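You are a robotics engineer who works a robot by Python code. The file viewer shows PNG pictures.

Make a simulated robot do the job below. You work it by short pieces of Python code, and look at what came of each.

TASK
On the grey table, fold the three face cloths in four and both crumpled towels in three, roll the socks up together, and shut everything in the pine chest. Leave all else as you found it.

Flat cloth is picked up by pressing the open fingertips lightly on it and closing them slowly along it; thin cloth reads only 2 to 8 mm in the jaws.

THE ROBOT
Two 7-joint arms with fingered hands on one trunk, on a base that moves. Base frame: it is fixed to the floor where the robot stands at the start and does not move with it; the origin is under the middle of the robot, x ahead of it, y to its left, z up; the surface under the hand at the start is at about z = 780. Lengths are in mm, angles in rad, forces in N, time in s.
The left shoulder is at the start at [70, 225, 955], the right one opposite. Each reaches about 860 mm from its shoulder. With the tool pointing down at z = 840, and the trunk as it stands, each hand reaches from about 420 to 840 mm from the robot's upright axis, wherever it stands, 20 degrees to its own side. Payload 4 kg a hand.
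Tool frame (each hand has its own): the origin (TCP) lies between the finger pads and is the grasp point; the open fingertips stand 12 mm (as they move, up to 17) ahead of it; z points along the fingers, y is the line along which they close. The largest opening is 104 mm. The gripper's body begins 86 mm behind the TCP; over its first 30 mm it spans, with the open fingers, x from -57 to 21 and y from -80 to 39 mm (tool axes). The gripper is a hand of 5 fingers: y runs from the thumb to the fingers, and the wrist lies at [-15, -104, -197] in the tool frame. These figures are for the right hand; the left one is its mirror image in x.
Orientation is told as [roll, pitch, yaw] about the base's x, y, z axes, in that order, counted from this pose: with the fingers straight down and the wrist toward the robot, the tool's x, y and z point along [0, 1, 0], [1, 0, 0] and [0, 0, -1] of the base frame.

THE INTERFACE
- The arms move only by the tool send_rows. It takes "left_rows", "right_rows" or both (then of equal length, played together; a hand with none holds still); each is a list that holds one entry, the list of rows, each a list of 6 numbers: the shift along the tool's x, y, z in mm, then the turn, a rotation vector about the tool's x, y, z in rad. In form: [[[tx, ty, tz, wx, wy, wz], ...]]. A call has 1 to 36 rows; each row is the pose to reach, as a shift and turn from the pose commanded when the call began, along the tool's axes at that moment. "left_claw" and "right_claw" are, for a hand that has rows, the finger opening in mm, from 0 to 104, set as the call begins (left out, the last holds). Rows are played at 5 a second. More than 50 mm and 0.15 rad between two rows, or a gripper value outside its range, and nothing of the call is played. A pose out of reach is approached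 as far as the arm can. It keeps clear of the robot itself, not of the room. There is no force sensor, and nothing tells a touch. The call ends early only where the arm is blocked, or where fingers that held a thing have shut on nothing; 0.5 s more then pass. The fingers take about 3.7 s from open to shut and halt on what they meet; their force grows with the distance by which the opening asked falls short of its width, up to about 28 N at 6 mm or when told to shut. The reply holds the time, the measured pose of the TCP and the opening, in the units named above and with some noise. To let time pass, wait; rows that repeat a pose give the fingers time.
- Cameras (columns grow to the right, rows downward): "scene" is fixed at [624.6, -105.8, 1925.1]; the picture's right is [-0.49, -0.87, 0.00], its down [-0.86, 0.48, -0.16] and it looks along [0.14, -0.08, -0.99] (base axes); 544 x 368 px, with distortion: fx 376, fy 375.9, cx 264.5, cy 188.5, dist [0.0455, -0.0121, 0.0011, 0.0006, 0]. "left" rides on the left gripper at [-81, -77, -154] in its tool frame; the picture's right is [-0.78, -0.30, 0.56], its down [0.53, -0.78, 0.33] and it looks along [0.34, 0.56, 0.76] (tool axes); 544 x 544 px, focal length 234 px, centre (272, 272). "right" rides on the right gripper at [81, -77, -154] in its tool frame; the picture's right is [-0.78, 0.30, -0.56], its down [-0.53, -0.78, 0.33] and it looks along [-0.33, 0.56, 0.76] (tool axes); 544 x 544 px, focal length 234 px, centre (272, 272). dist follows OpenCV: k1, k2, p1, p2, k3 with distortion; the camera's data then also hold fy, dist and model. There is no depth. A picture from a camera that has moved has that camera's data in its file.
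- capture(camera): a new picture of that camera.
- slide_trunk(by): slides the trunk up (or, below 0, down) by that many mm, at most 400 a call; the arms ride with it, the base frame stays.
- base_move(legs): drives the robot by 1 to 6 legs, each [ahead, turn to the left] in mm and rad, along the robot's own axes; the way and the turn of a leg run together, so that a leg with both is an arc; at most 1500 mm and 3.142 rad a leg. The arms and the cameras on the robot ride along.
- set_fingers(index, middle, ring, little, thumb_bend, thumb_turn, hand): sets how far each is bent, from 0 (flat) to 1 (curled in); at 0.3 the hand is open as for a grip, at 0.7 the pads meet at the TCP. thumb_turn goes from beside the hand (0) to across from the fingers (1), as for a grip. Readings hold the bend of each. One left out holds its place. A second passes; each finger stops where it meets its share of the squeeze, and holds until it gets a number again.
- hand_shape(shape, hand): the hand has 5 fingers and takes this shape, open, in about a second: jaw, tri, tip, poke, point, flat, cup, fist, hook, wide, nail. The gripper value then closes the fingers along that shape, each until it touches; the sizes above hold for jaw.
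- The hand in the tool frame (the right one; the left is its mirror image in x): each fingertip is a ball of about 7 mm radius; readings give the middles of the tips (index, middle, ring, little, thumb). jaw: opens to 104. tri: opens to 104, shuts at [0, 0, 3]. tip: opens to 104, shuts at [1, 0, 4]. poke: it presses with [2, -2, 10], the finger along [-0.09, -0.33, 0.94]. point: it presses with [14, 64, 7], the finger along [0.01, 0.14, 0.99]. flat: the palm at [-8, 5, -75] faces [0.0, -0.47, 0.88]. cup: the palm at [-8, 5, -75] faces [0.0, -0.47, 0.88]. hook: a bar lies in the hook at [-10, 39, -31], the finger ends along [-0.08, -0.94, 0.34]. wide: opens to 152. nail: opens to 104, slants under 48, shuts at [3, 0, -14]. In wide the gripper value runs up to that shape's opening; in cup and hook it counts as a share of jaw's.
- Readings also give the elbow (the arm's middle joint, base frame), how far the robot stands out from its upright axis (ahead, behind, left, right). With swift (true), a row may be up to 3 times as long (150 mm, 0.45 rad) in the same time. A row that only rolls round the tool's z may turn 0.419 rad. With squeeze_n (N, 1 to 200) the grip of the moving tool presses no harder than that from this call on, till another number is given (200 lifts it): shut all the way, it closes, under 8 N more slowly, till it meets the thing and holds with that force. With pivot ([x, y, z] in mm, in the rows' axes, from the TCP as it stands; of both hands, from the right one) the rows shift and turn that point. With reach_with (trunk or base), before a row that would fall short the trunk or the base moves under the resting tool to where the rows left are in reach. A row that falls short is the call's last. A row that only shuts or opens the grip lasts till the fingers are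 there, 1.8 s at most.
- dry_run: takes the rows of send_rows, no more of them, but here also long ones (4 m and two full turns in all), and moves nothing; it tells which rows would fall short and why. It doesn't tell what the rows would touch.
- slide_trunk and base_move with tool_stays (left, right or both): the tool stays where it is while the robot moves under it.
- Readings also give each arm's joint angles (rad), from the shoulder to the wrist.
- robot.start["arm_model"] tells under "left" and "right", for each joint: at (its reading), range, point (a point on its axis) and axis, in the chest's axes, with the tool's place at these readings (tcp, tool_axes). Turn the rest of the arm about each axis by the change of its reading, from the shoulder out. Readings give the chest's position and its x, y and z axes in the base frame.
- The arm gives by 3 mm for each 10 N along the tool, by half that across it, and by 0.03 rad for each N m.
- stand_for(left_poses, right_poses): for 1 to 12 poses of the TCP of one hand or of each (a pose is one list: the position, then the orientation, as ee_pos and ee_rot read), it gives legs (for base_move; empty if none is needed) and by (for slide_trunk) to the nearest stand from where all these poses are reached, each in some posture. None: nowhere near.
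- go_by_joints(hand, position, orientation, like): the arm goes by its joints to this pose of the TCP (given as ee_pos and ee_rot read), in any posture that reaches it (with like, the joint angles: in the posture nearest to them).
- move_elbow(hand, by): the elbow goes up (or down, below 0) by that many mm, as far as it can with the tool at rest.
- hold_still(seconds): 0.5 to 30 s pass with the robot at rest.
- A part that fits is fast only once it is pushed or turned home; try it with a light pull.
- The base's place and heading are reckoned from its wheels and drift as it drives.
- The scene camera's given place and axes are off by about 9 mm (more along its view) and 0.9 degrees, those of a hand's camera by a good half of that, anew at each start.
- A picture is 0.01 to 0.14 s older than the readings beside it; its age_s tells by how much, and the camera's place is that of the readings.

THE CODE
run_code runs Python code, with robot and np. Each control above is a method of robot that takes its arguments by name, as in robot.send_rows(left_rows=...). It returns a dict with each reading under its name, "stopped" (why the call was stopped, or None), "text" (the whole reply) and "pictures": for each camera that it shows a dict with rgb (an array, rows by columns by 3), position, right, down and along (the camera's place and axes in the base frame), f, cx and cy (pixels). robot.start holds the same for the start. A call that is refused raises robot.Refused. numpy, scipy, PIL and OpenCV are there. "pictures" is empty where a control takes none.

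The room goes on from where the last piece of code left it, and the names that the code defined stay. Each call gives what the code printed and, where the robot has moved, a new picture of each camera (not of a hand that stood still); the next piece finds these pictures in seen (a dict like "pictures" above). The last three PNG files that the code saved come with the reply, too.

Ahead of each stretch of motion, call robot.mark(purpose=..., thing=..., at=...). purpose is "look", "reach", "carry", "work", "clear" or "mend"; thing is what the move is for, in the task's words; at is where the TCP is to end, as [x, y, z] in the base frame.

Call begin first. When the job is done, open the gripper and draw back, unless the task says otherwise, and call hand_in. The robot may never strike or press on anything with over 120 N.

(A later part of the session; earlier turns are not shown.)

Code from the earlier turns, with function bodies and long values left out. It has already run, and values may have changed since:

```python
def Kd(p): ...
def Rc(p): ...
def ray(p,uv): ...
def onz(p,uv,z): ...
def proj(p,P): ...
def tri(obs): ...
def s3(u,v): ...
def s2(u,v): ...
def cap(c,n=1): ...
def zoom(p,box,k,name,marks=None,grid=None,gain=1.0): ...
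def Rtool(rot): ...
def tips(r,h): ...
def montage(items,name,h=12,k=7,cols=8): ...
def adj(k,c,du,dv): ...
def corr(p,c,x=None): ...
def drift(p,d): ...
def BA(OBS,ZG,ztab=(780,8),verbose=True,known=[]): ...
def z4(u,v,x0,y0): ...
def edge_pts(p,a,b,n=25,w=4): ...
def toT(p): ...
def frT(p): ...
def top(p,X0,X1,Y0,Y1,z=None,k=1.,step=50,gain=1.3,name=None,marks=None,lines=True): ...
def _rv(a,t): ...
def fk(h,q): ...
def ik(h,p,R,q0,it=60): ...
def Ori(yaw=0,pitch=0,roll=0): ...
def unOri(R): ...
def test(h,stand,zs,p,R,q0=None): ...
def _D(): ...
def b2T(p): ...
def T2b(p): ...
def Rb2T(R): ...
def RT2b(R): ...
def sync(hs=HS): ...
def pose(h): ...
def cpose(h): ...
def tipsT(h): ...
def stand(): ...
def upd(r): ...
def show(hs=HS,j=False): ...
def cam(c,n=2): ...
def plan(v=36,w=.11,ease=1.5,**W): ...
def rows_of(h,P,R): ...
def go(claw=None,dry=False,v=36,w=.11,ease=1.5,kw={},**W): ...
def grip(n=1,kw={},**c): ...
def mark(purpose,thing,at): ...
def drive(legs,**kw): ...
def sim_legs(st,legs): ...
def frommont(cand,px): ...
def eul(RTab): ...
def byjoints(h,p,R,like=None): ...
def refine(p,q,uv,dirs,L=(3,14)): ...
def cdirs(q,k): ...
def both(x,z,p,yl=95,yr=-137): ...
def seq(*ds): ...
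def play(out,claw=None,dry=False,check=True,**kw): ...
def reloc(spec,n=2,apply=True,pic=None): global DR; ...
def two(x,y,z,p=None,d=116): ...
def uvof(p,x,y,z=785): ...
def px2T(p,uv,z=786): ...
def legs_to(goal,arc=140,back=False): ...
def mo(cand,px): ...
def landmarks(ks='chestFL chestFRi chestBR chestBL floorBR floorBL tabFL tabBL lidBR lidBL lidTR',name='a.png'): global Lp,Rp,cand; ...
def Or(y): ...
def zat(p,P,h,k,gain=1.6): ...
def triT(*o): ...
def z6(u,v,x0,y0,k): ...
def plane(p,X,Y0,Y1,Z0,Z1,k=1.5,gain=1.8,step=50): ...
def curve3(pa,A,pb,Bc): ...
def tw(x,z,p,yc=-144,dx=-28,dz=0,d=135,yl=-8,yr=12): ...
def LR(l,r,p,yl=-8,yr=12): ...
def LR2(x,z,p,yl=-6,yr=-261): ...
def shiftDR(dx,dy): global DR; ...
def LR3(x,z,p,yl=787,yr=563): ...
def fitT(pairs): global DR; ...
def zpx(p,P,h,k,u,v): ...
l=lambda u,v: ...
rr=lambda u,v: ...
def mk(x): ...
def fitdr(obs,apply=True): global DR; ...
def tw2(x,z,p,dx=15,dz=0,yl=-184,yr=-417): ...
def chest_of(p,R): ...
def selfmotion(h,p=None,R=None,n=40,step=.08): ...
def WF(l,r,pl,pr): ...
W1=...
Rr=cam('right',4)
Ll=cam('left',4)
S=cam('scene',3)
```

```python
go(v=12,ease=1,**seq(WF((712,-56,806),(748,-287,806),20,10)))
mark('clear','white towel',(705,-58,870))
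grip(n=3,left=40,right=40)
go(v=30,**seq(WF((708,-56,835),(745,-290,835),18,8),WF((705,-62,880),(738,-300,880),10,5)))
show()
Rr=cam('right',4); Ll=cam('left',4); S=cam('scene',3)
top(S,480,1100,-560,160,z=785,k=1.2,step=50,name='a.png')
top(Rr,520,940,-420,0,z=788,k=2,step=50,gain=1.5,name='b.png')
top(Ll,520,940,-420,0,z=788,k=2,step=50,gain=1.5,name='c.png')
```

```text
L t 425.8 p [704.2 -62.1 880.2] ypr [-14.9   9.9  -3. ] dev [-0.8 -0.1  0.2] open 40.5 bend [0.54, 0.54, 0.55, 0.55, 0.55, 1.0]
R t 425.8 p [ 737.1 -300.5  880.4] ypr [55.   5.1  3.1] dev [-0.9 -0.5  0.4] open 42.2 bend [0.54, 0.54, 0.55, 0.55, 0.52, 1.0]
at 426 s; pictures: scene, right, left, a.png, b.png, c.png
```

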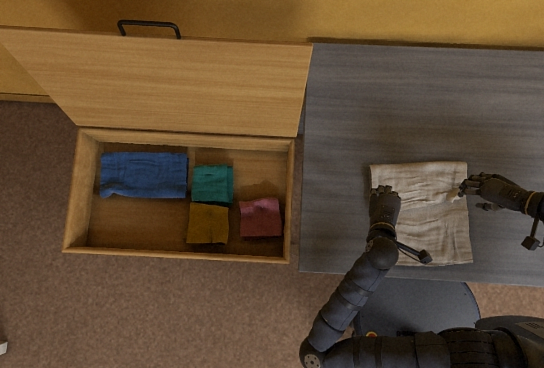

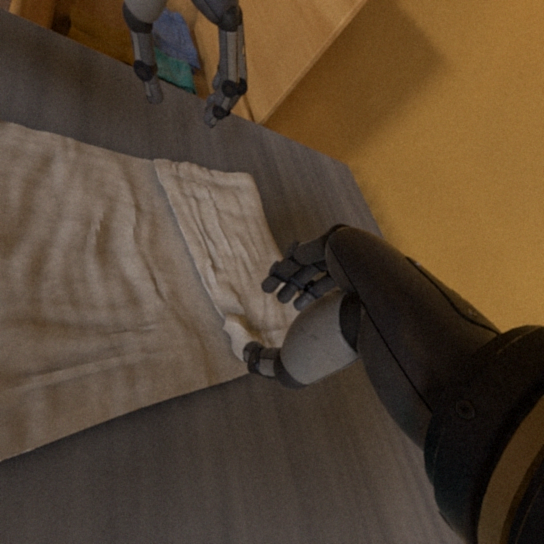

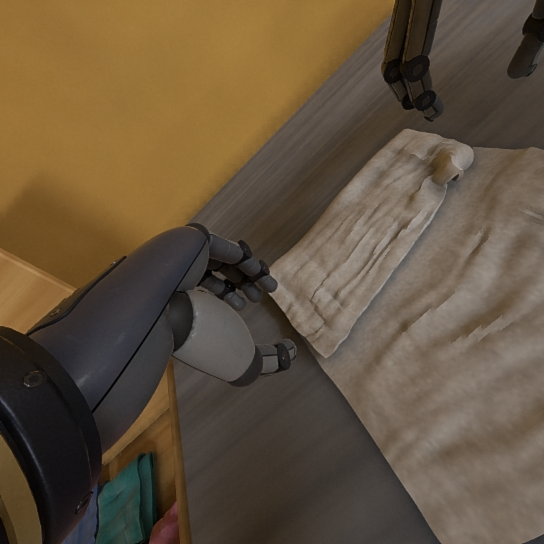

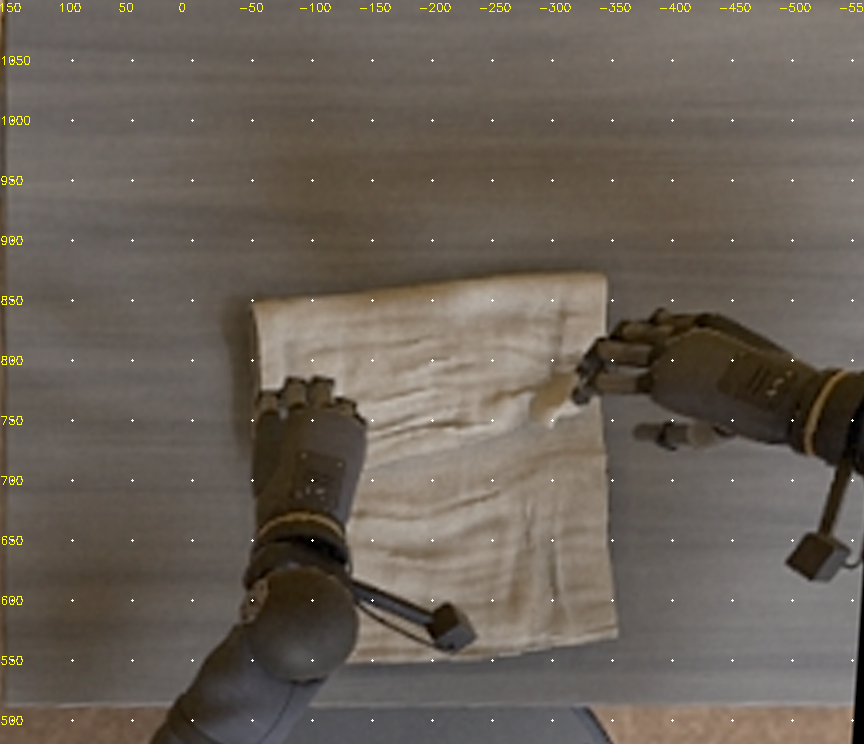

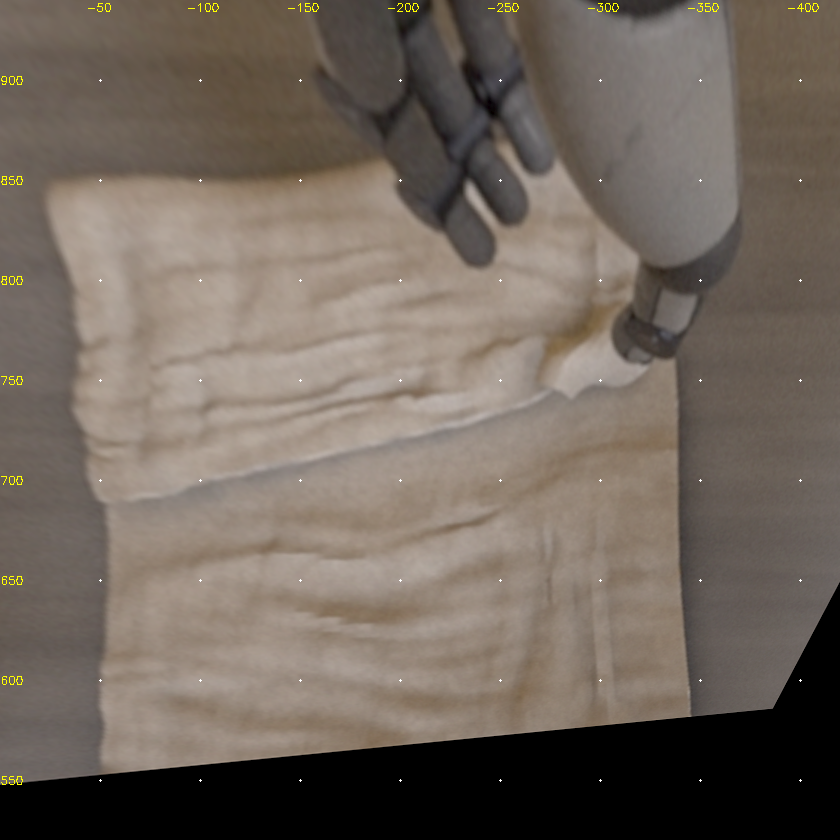

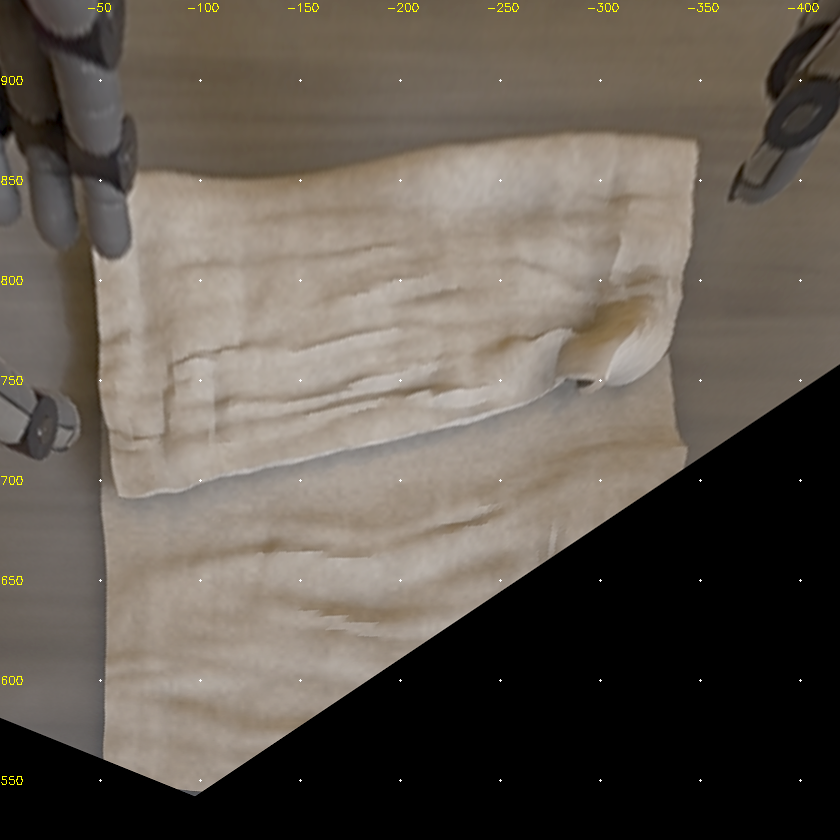

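```python
Rr=cam('right',8); Ll=cam('left',8)
zoom(Ll,(400,110,500,210),9,'a.png',gain=1.6)
zoom(Rr,(190,280,300,390),8,'b.png',gain=1.8)
```

```text
at 426 s; pictures: a.png, b.png
```

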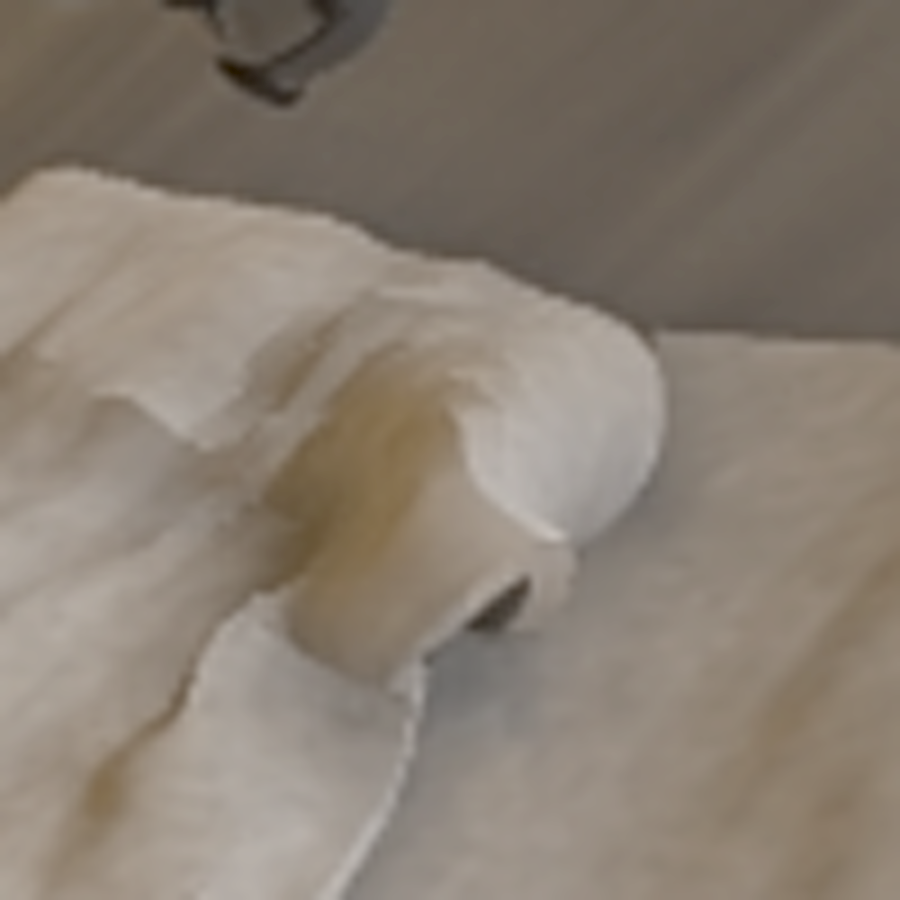

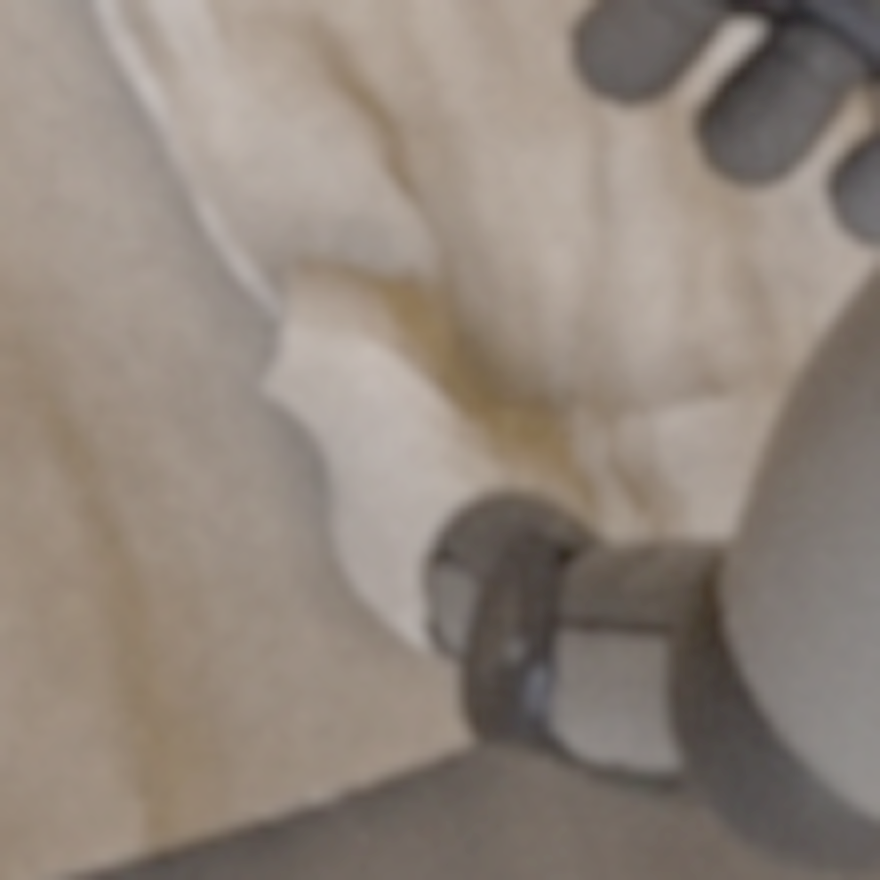

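```python
def zl(u,v,o=(400,110),k=9): return (o[0]+u/k-.5,o[1]+v/k-.5)
def zr(u,v,o=(190,280),k=8): return (o[0]+u/k-.5,o[1]+v/k-.5)
print(triT((Ll,zl(415,675)),(Rr,zr(283,315))))
print(triT((Ll,zl(565,548)),(Rr,zr(265,383))))
print(triT((Ll,zl(530,630)),(Rr,zr(265,383))))
print(triT((Ll,zl(655,335)),(Rr,zr(470,748))))
print(triT((Ll,(326,358)),(Rr,(153,160))))
S=cam('scene',6); zat(S,(760,-300,800),25,16,gain=1.3)
```

```text
(array([ 744.9, -276.5,  792.9]), [1.3, 1.2])
(array([ 735.6, -287.7,  804.3]), [1.8, 1.6])
(array([ 739.4, -285.7,  793.3]), [0.6, 0.5])
(array([ 764.6, -337.3,  783.7]), [1.7, 1.6])
(array([687.1, -61.7, 796.7]), [0.5, 0.3])
at 426 s; pictures: none, as the robot has not moved
```

```python
mark('mend','white towel',(748,-297,801))
go(v=25,claw=dict(right=38),right=[((747,-297,840),Ori(28,1,3)),((748,-297,801),Ori(25,1,3))])
grip(n=2,right=0)
mark('mend','white towel',(716,-326,812))
go(v=18,right=[((738,-306,832),Ori(35,-5,0)),((714,-328,826),Ori(52,-15,-2)),((714,-328,811),Ori(55,-18,-2))])
show()
Rr=cam('right',4); Ll=cam('left',6)
zoom(Ll,(380,60,544,240),5,'a.png',gain=1.6)
top(Ll,520,940,-420,0,z=790,k=2,step=50,gain=1.5,name='c.png')
```

```text
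L t 432.3 p [704.1 -61.8 880.2] ypr [-14.9  10.   -3. ] dev [-0.9  0.2  0.2] open 40.5 bend [0.54, 0.54, 0.55, 0.55, 0.55, 1.0]
R t 432.3 p [ 713.4 -328.   811.1] ypr [ 55.2 -18.   -2.1] dev [-0.6  0.   0.1] open 0.0 bend [0.67, 0.71, 0.72, 0.72, 0.7, 1.0]
at 432 s; pictures: scene, right, a.png, c.png
```

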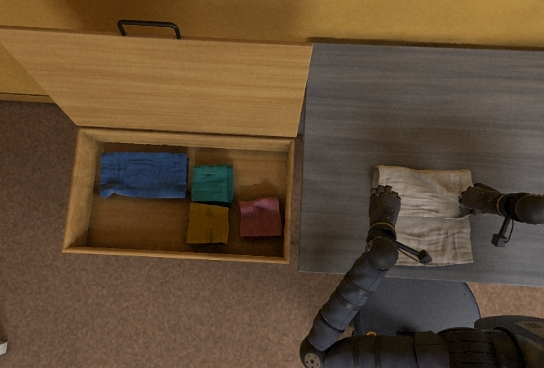

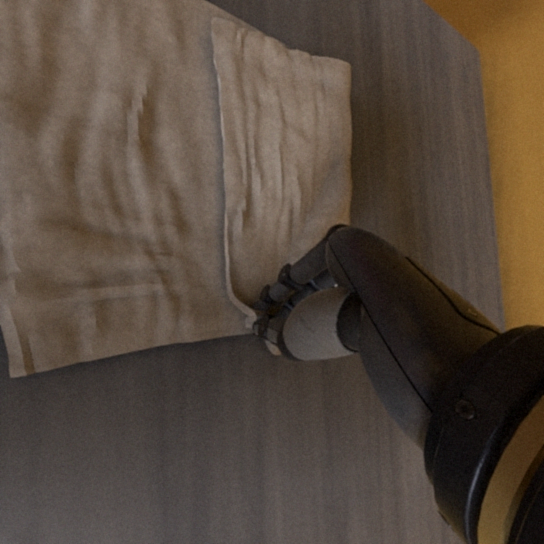

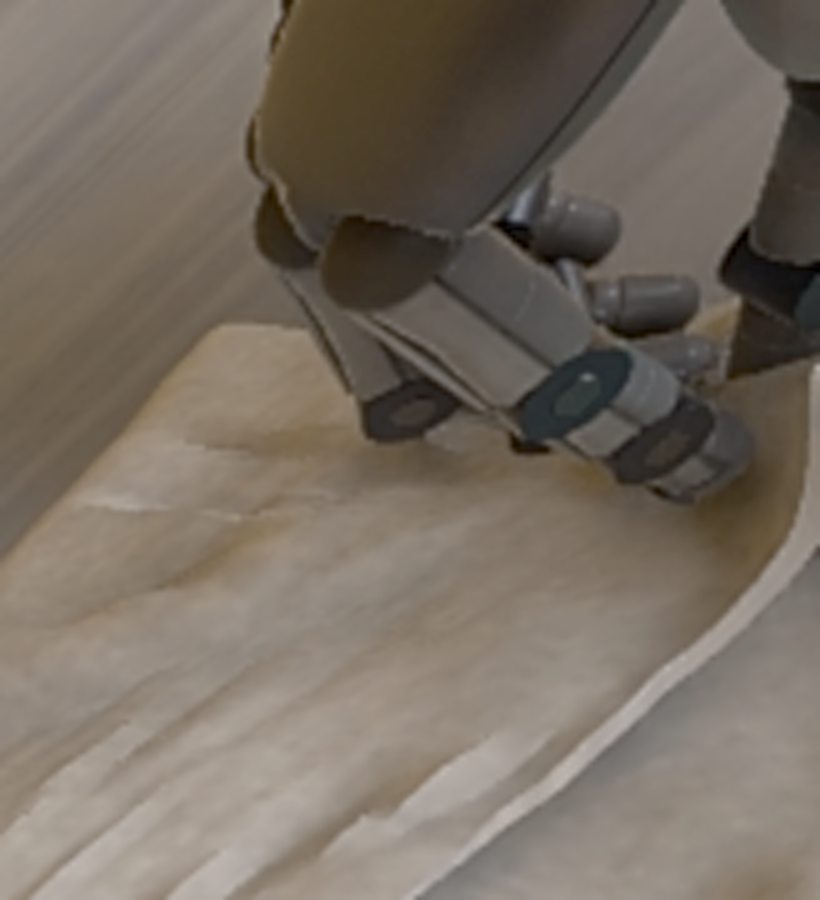

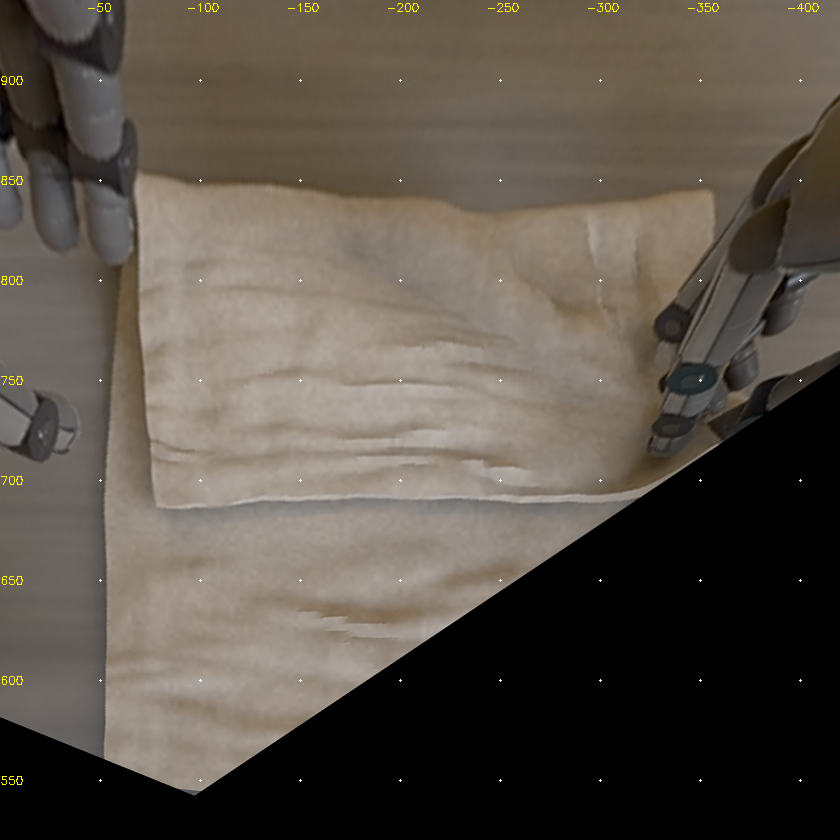

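```python
mark('mend','white towel',(745,-320,812))
go(v=22,right=[((738,-316,852),Ori(52,-15,-2)),((795,-305,880),Ori(50,-12,-2)),((765,-315,850),Ori(50,-15,-2)),((745,-320,812),Ori(50,-18,-2))])
show()
Rr=cam('right',4); Ll=cam('left',6)
zoom(Ll,(380,60,544,240),5,'a.png',gain=1.6)
top(Ll,520,940,-420,0,z=790,k=2,step=50,gain=1.5,name='c.png')
top(Rr,520,940,-420,0,z=790,k=2,step=50,gain=1.5,name='b.png')
```

```text
L t 435.0 p [704.1 -61.9 880.2] ypr [-14.9  10.   -3. ] dev [-0.9  0.1  0.2] open 40.5 bend [0.54, 0.54, 0.55, 0.55, 0.55, 1.0]
R t 435.0 p [ 744.7 -320.3  812.8] ypr [ 50.1 -17.9  -2. ] dev [-0.3 -0.3  0.8] open 0.0 bend [0.67, 0.71, 0.72, 0.72, 0.7, 1.0]
at 435 s; pictures: scene, right, a.png, c.png, b.png
```

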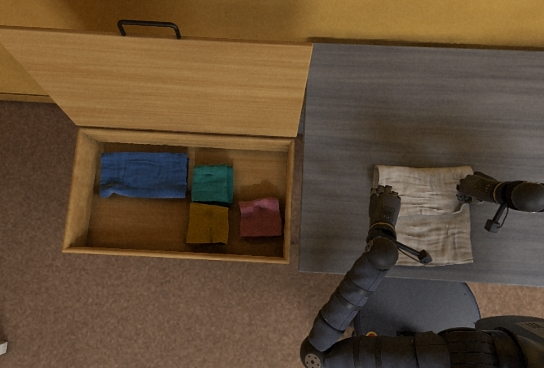

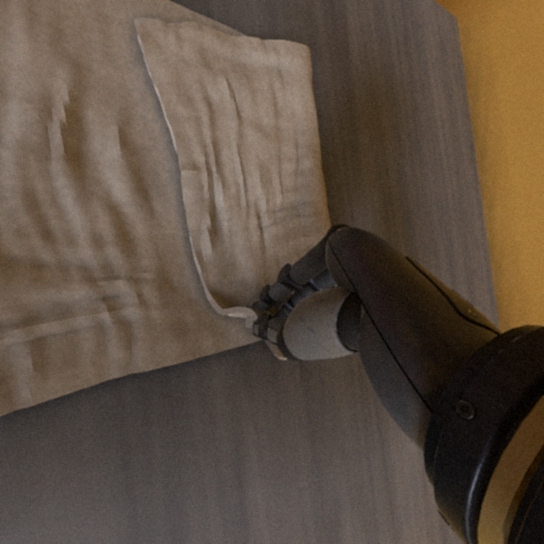

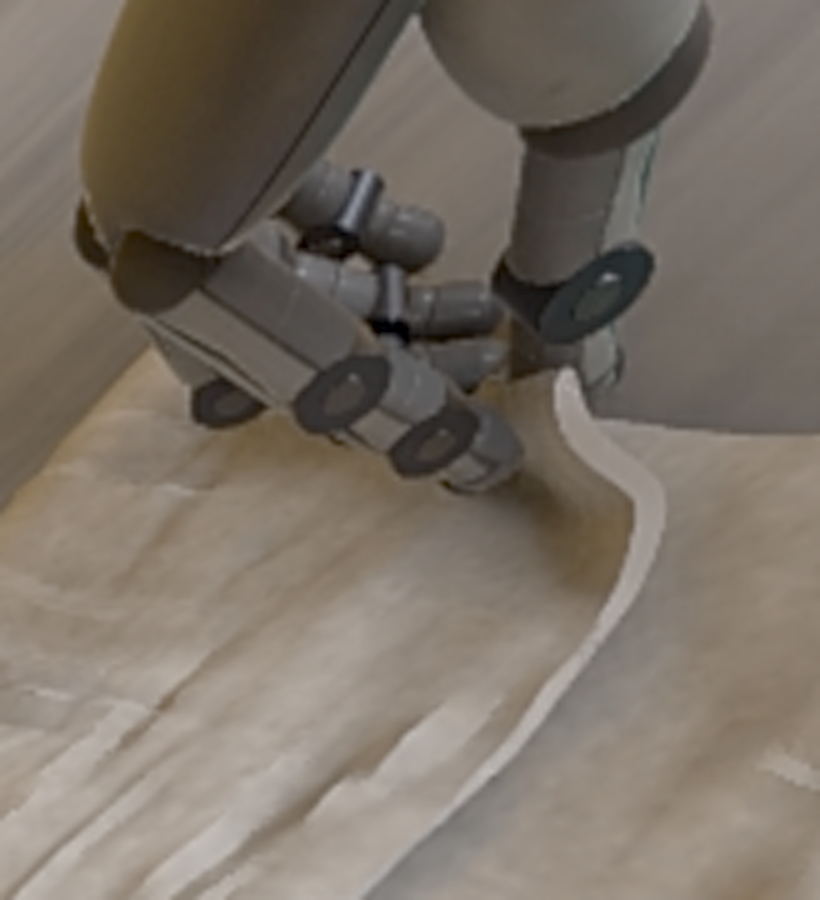

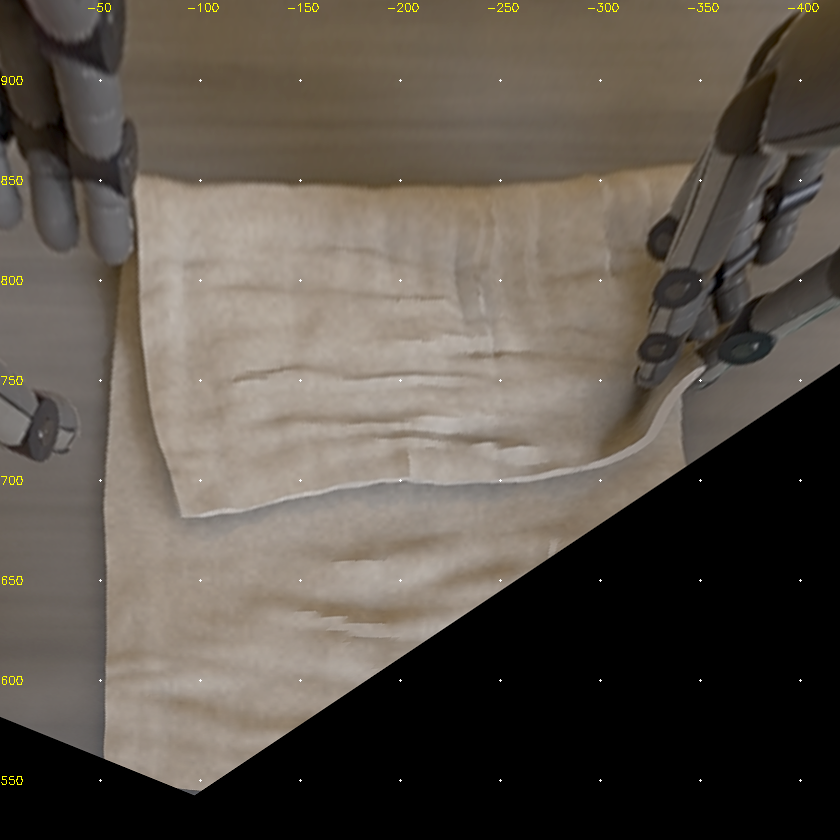

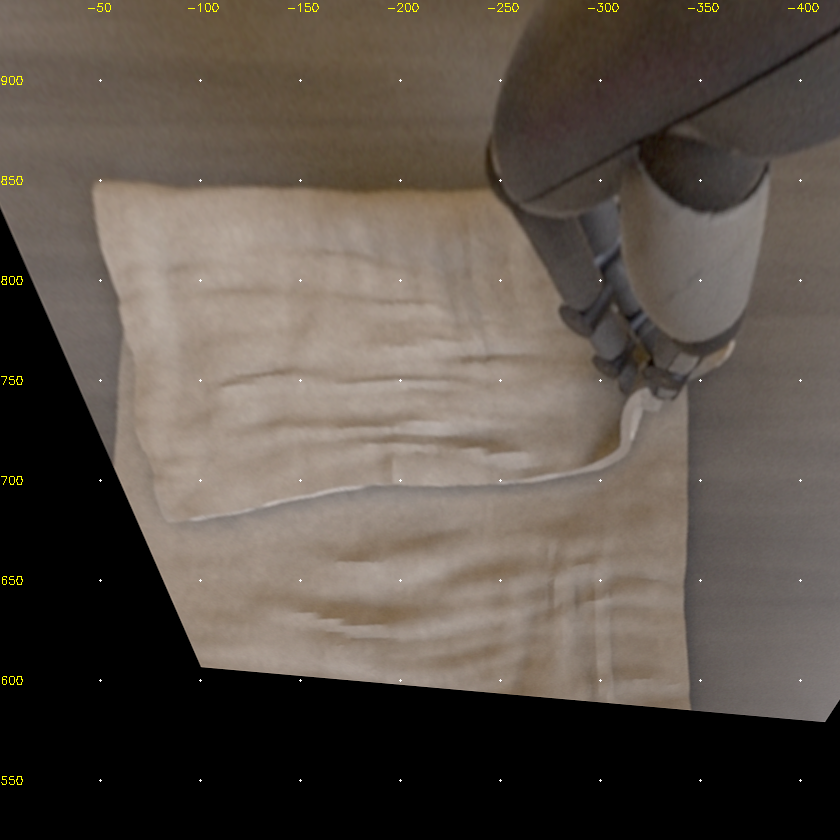

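```python
mark('mend','white towel',(714,-110,797))
go(v=22,claw=dict(left=36),left=[((714,-108,835),Ori(-5,2,-4)),((714,-110,799),Ori(-5,1.2,-4))])
show(); print(tipsT('left'))
Rr=cam('right',6); Ll=cam('left',6)
zoom(Rr,(90,0,250,110),6,'a.png',gain=1.8)
zoom(Ll,(220,250,360,380),6,'b.png',gain=1.8)
```

```text
L t 436.9 p [ 713.8 -110.4  799.8] ypr [-4.9  1.1 -4.2] dev [-0.2 -0.4  0.8] open 36.7 bend [0.56, 0.57, 0.56, 0.56, 0.55, 1.0]
R t 436.9 p [ 744.5 -320.3  812.7] ypr [ 50.1 -17.9  -2. ] dev [-0.5 -0.3  0.7] open 0.0 bend [0.67, 0.71, 0.72, 0.72, 0.7, 1.0]
[[ 738.9 -118.7  796.8]
 [ 739.7 -101.7  795.8]
 [ 741.3  -85.8  798.1]
 [ 745.   -69.2  808.9]
 [ 689.1 -108.3  796.2]]
at 437 s; pictures: scene, left, a.png, b.png
```

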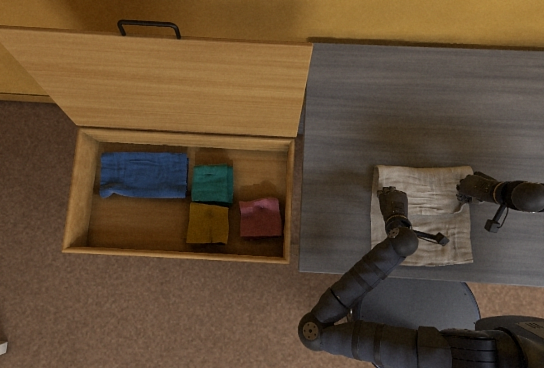

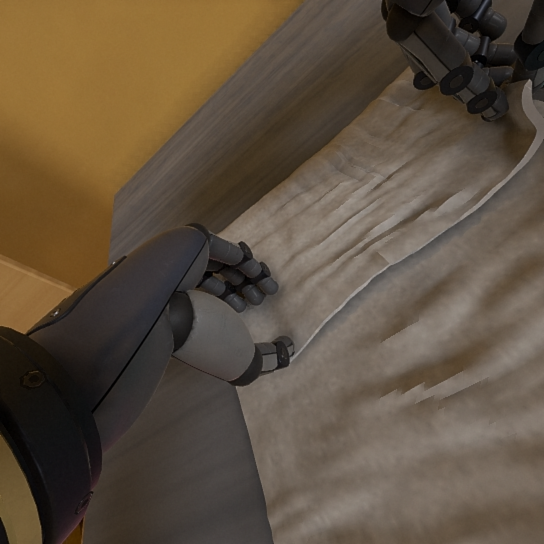

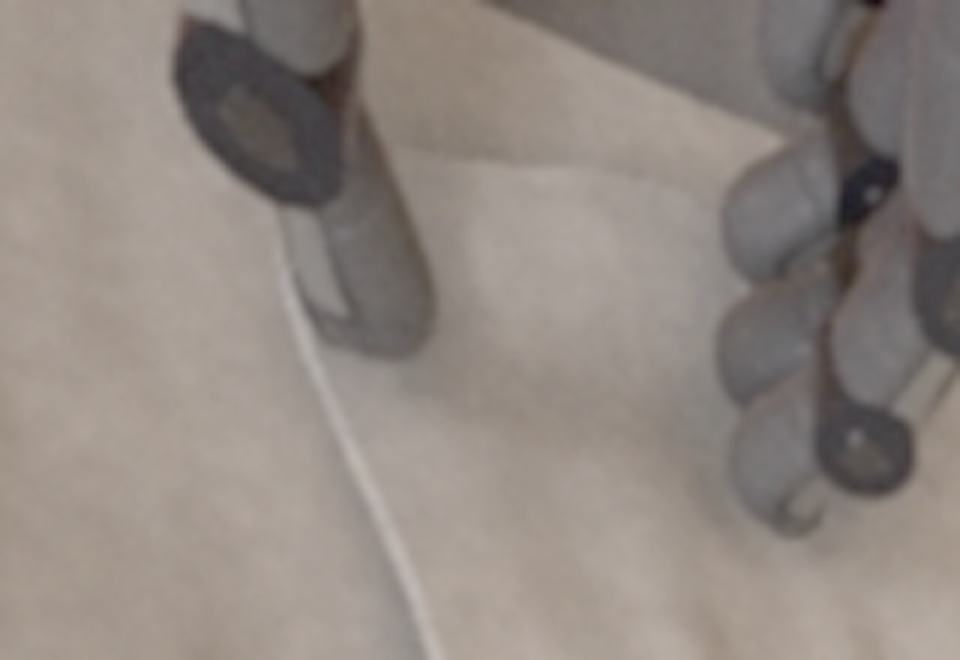

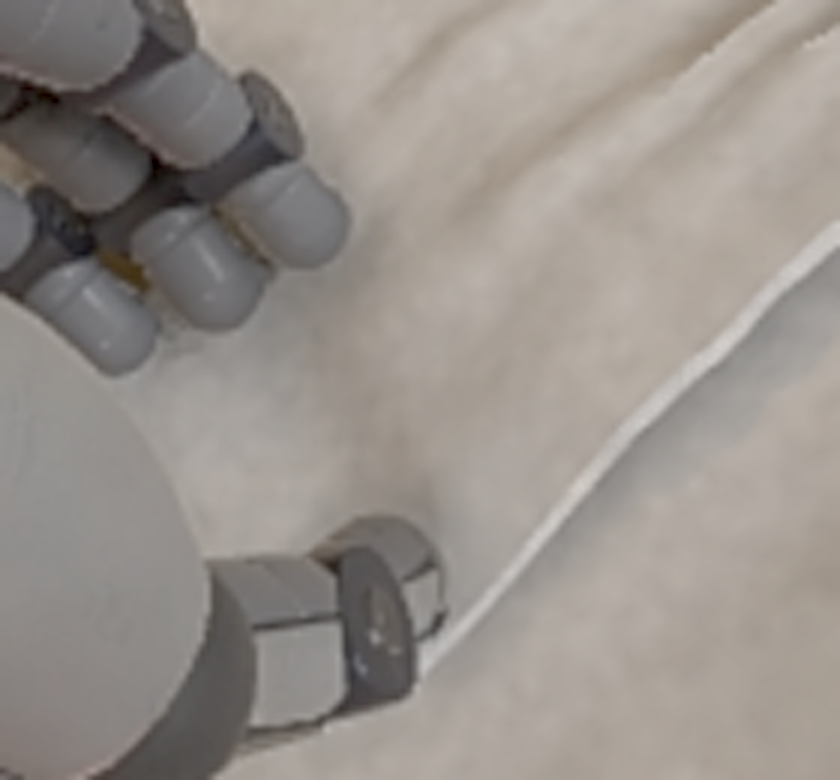

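```python
grip(n=3,left=0)
go(v=14,ease=1,left=[((718,-106,822),None)])
show()
Rr=cam('right',6); Ll=cam('left',6)
zoom(Rr,(70,0,270,130),5,'a.png',gain=1.8)
zoom(Ll,(200,220,400,420),4,'b.png',gain=1.8)
```

```text
L t 440.7 p [ 717.5 -105.9  822.5] ypr [-4.9  1.1 -4.2] dev [-0.5  0.1  0.5] open 0.0 bend [0.68, 0.7, 0.72, 0.72, 0.7, 1.0]
R t 440.7 p [ 744.6 -320.2  812.6] ypr [ 50.1 -17.9  -2. ] dev [-0.4 -0.2  0.6] open 0.0 bend [0.67, 0.71, 0.72, 0.72, 0.7, 1.0]
at 441 s; pictures: scene, left, a.png, b.png
```

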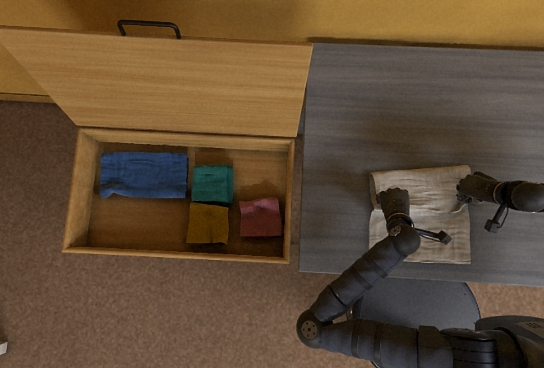

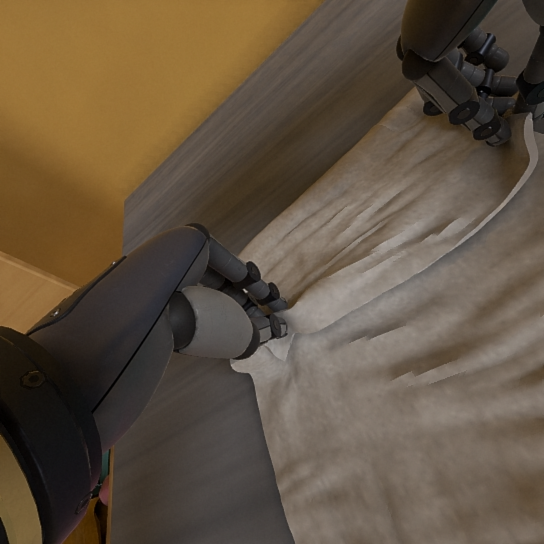

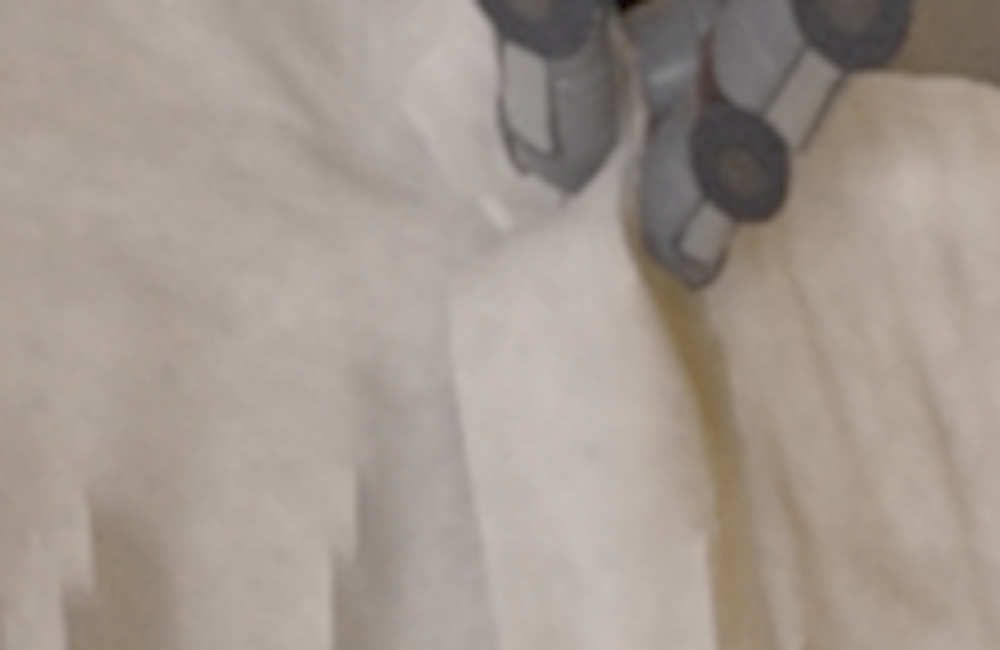

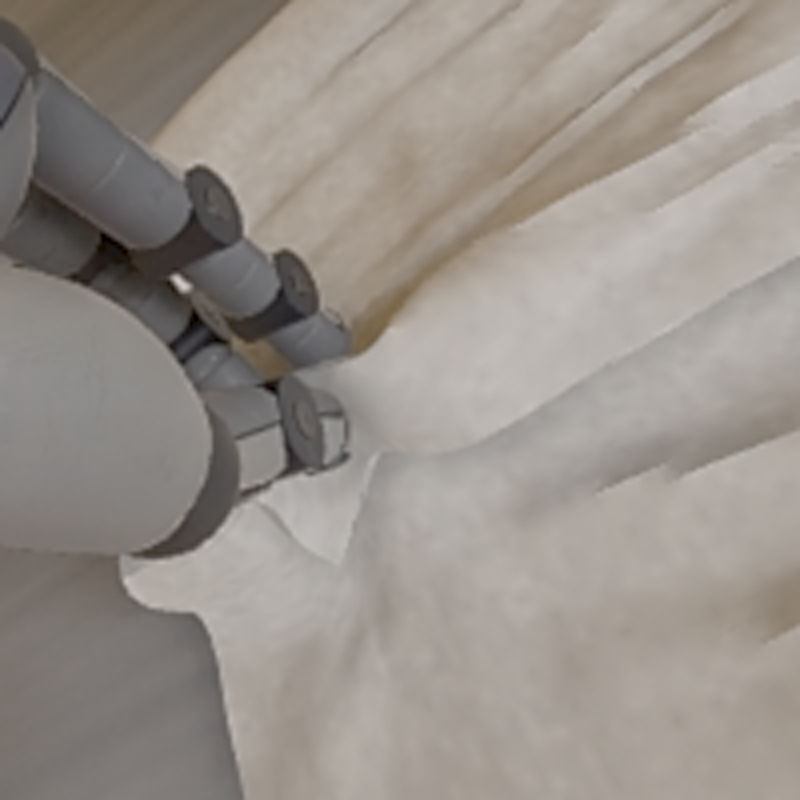

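```python
go(v=14,ease=1,left=[((714,-110,798.5),None)])
grip(n=3,left=44)
go(v=25,left=[((714,-108,830),None),((705,-75,885),Ori(-8,6,-4))],right=[((741,-310,811),None),((735,-296,809),Ori(45,-18,-2))])
show()
Rr=cam('right',4); Ll=cam('left',6)
zoom(Ll,(350,60,544,240),5,'a.png',gain=1.6)
top(Ll,520,940,-420,0,z=790,k=2,step=50,gain=1.5,name='c.png')
top(Rr,520,940,-420,0,z=790,k=2,step=50,gain=1.5,name='b.png')
```

```text
L t 445.2 p [703.8 -75.6 885.4] ypr [-8.   6.  -3.9] dev [-1.2 -0.6  0.4] open 43.2 bend [0.53, 0.53, 0.53, 0.53, 0.53, 1.0]
R t 445.2 p [ 735.  -295.9  809.7] ypr [ 45.3 -17.9  -1.9] dev [0.  0.1 0.7] open 0.0 bend [0.67, 0.71, 0.72, 0.72, 0.7, 1.0]
at 445 s; pictures: scene, right, left, a.png, c.png, b.png
```

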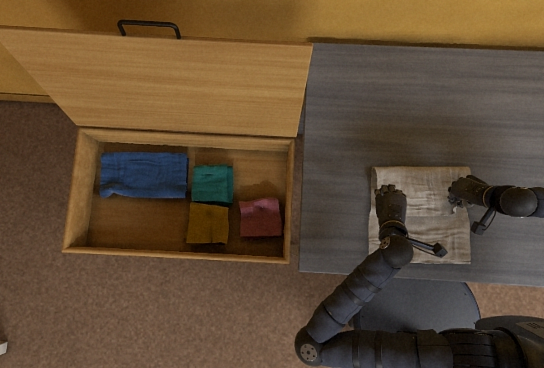

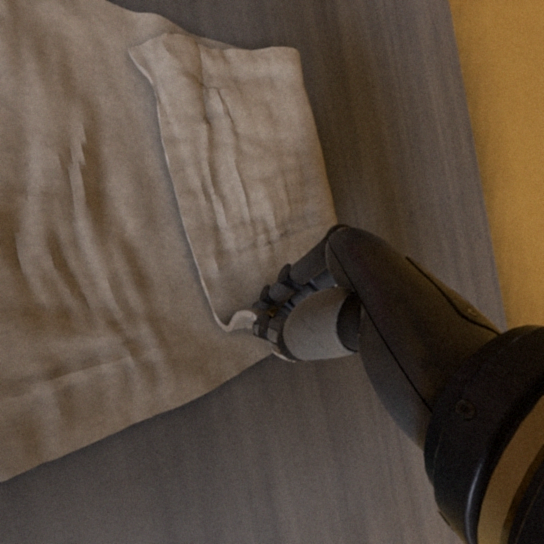

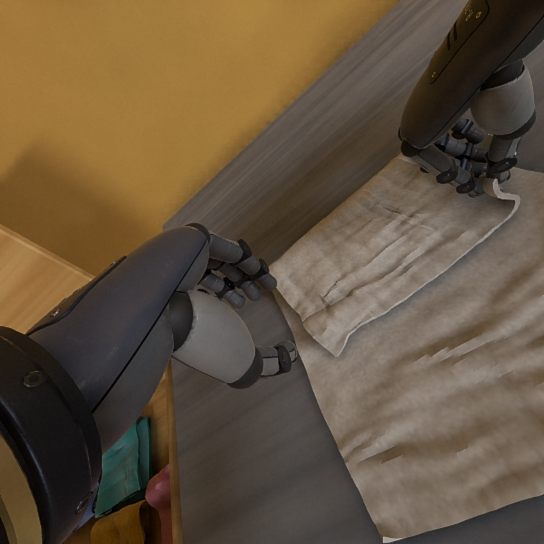

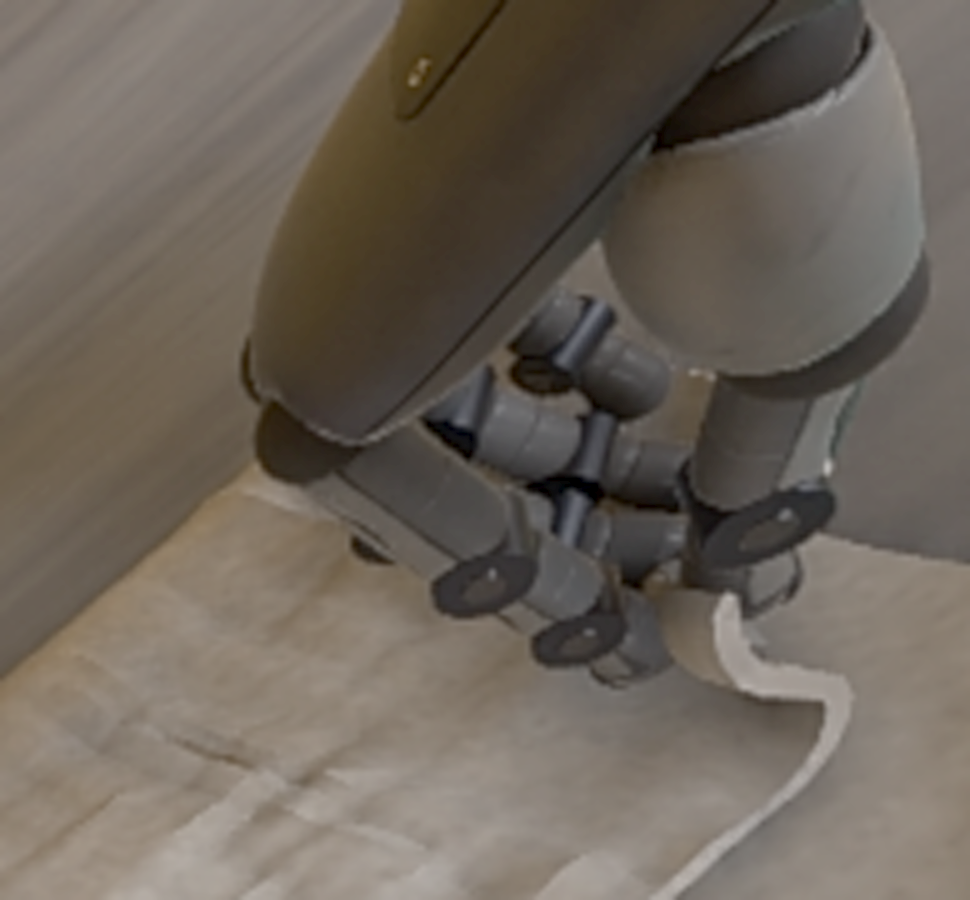

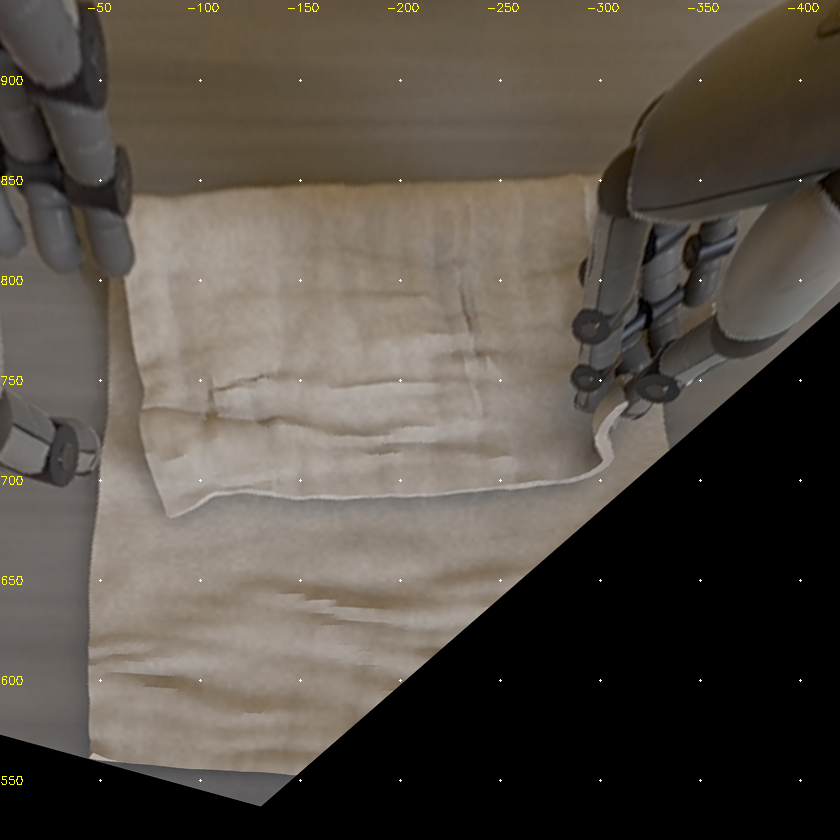

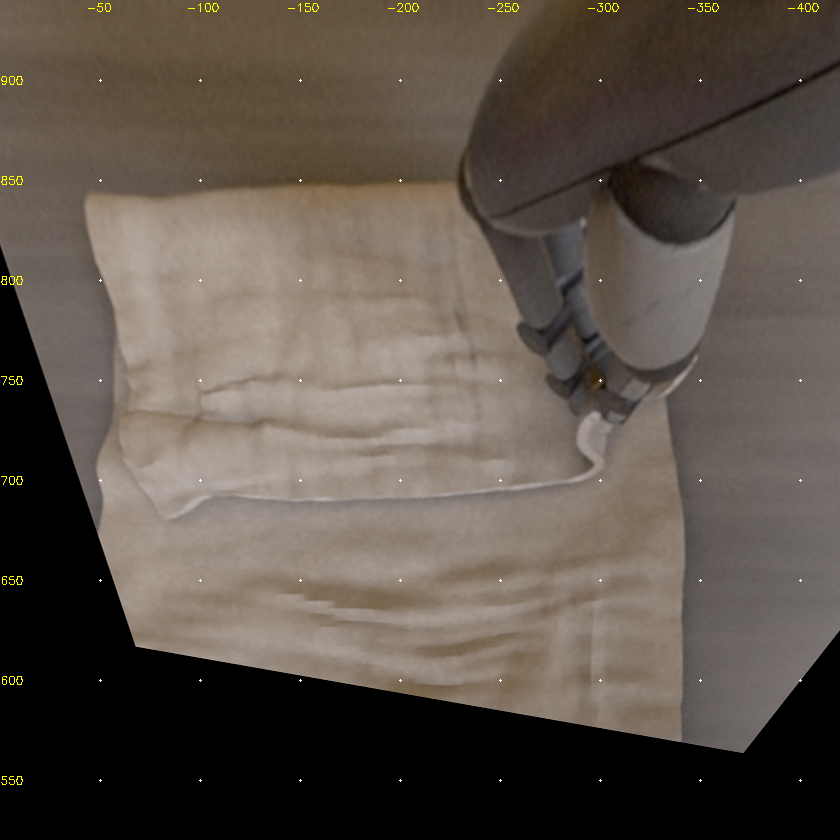

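```python
mark('clear','white towel',(725,-322,885))
go(v=12,ease=1,right=[((724,-314,813),Ori(48,-18,-2))])
grip(n=3,right=40)
go(v=25,right=[((724,-316,840),Ori(42,-14,0)),((715,-322,885),Ori(22,0,4))])
show()
Rr=cam('right',4); Ll=cam('left',6)
zoom(Ll,(350,60,544,240),5,'a.png',gain=1.6)
top(Ll,520,940,-420,0,z=790,k=2,step=50,gain=1.5,name='c.png')
top(Rr,520,940,-420,0,z=790,k=2,step=50,gain=1.5,name='b.png')
```

```text
L t 449.9 p [703.8 -75.3 885.1] ypr [-8.   6.  -3.9] dev [-1.2 -0.3  0.1] open 43.2 bend [0.53, 0.53, 0.53, 0.53, 0.53, 1.0]
R t 449.9 p [ 714.5 -322.4  885.4] ypr [22.1  0.2  3.8] dev [-0.5 -0.4  0.4] open 40.5 bend [0.55, 0.54, 0.55, 0.55, 0.54, 1.0]
at 450 s; pictures: scene, right, a.png, c.png, b.png
```

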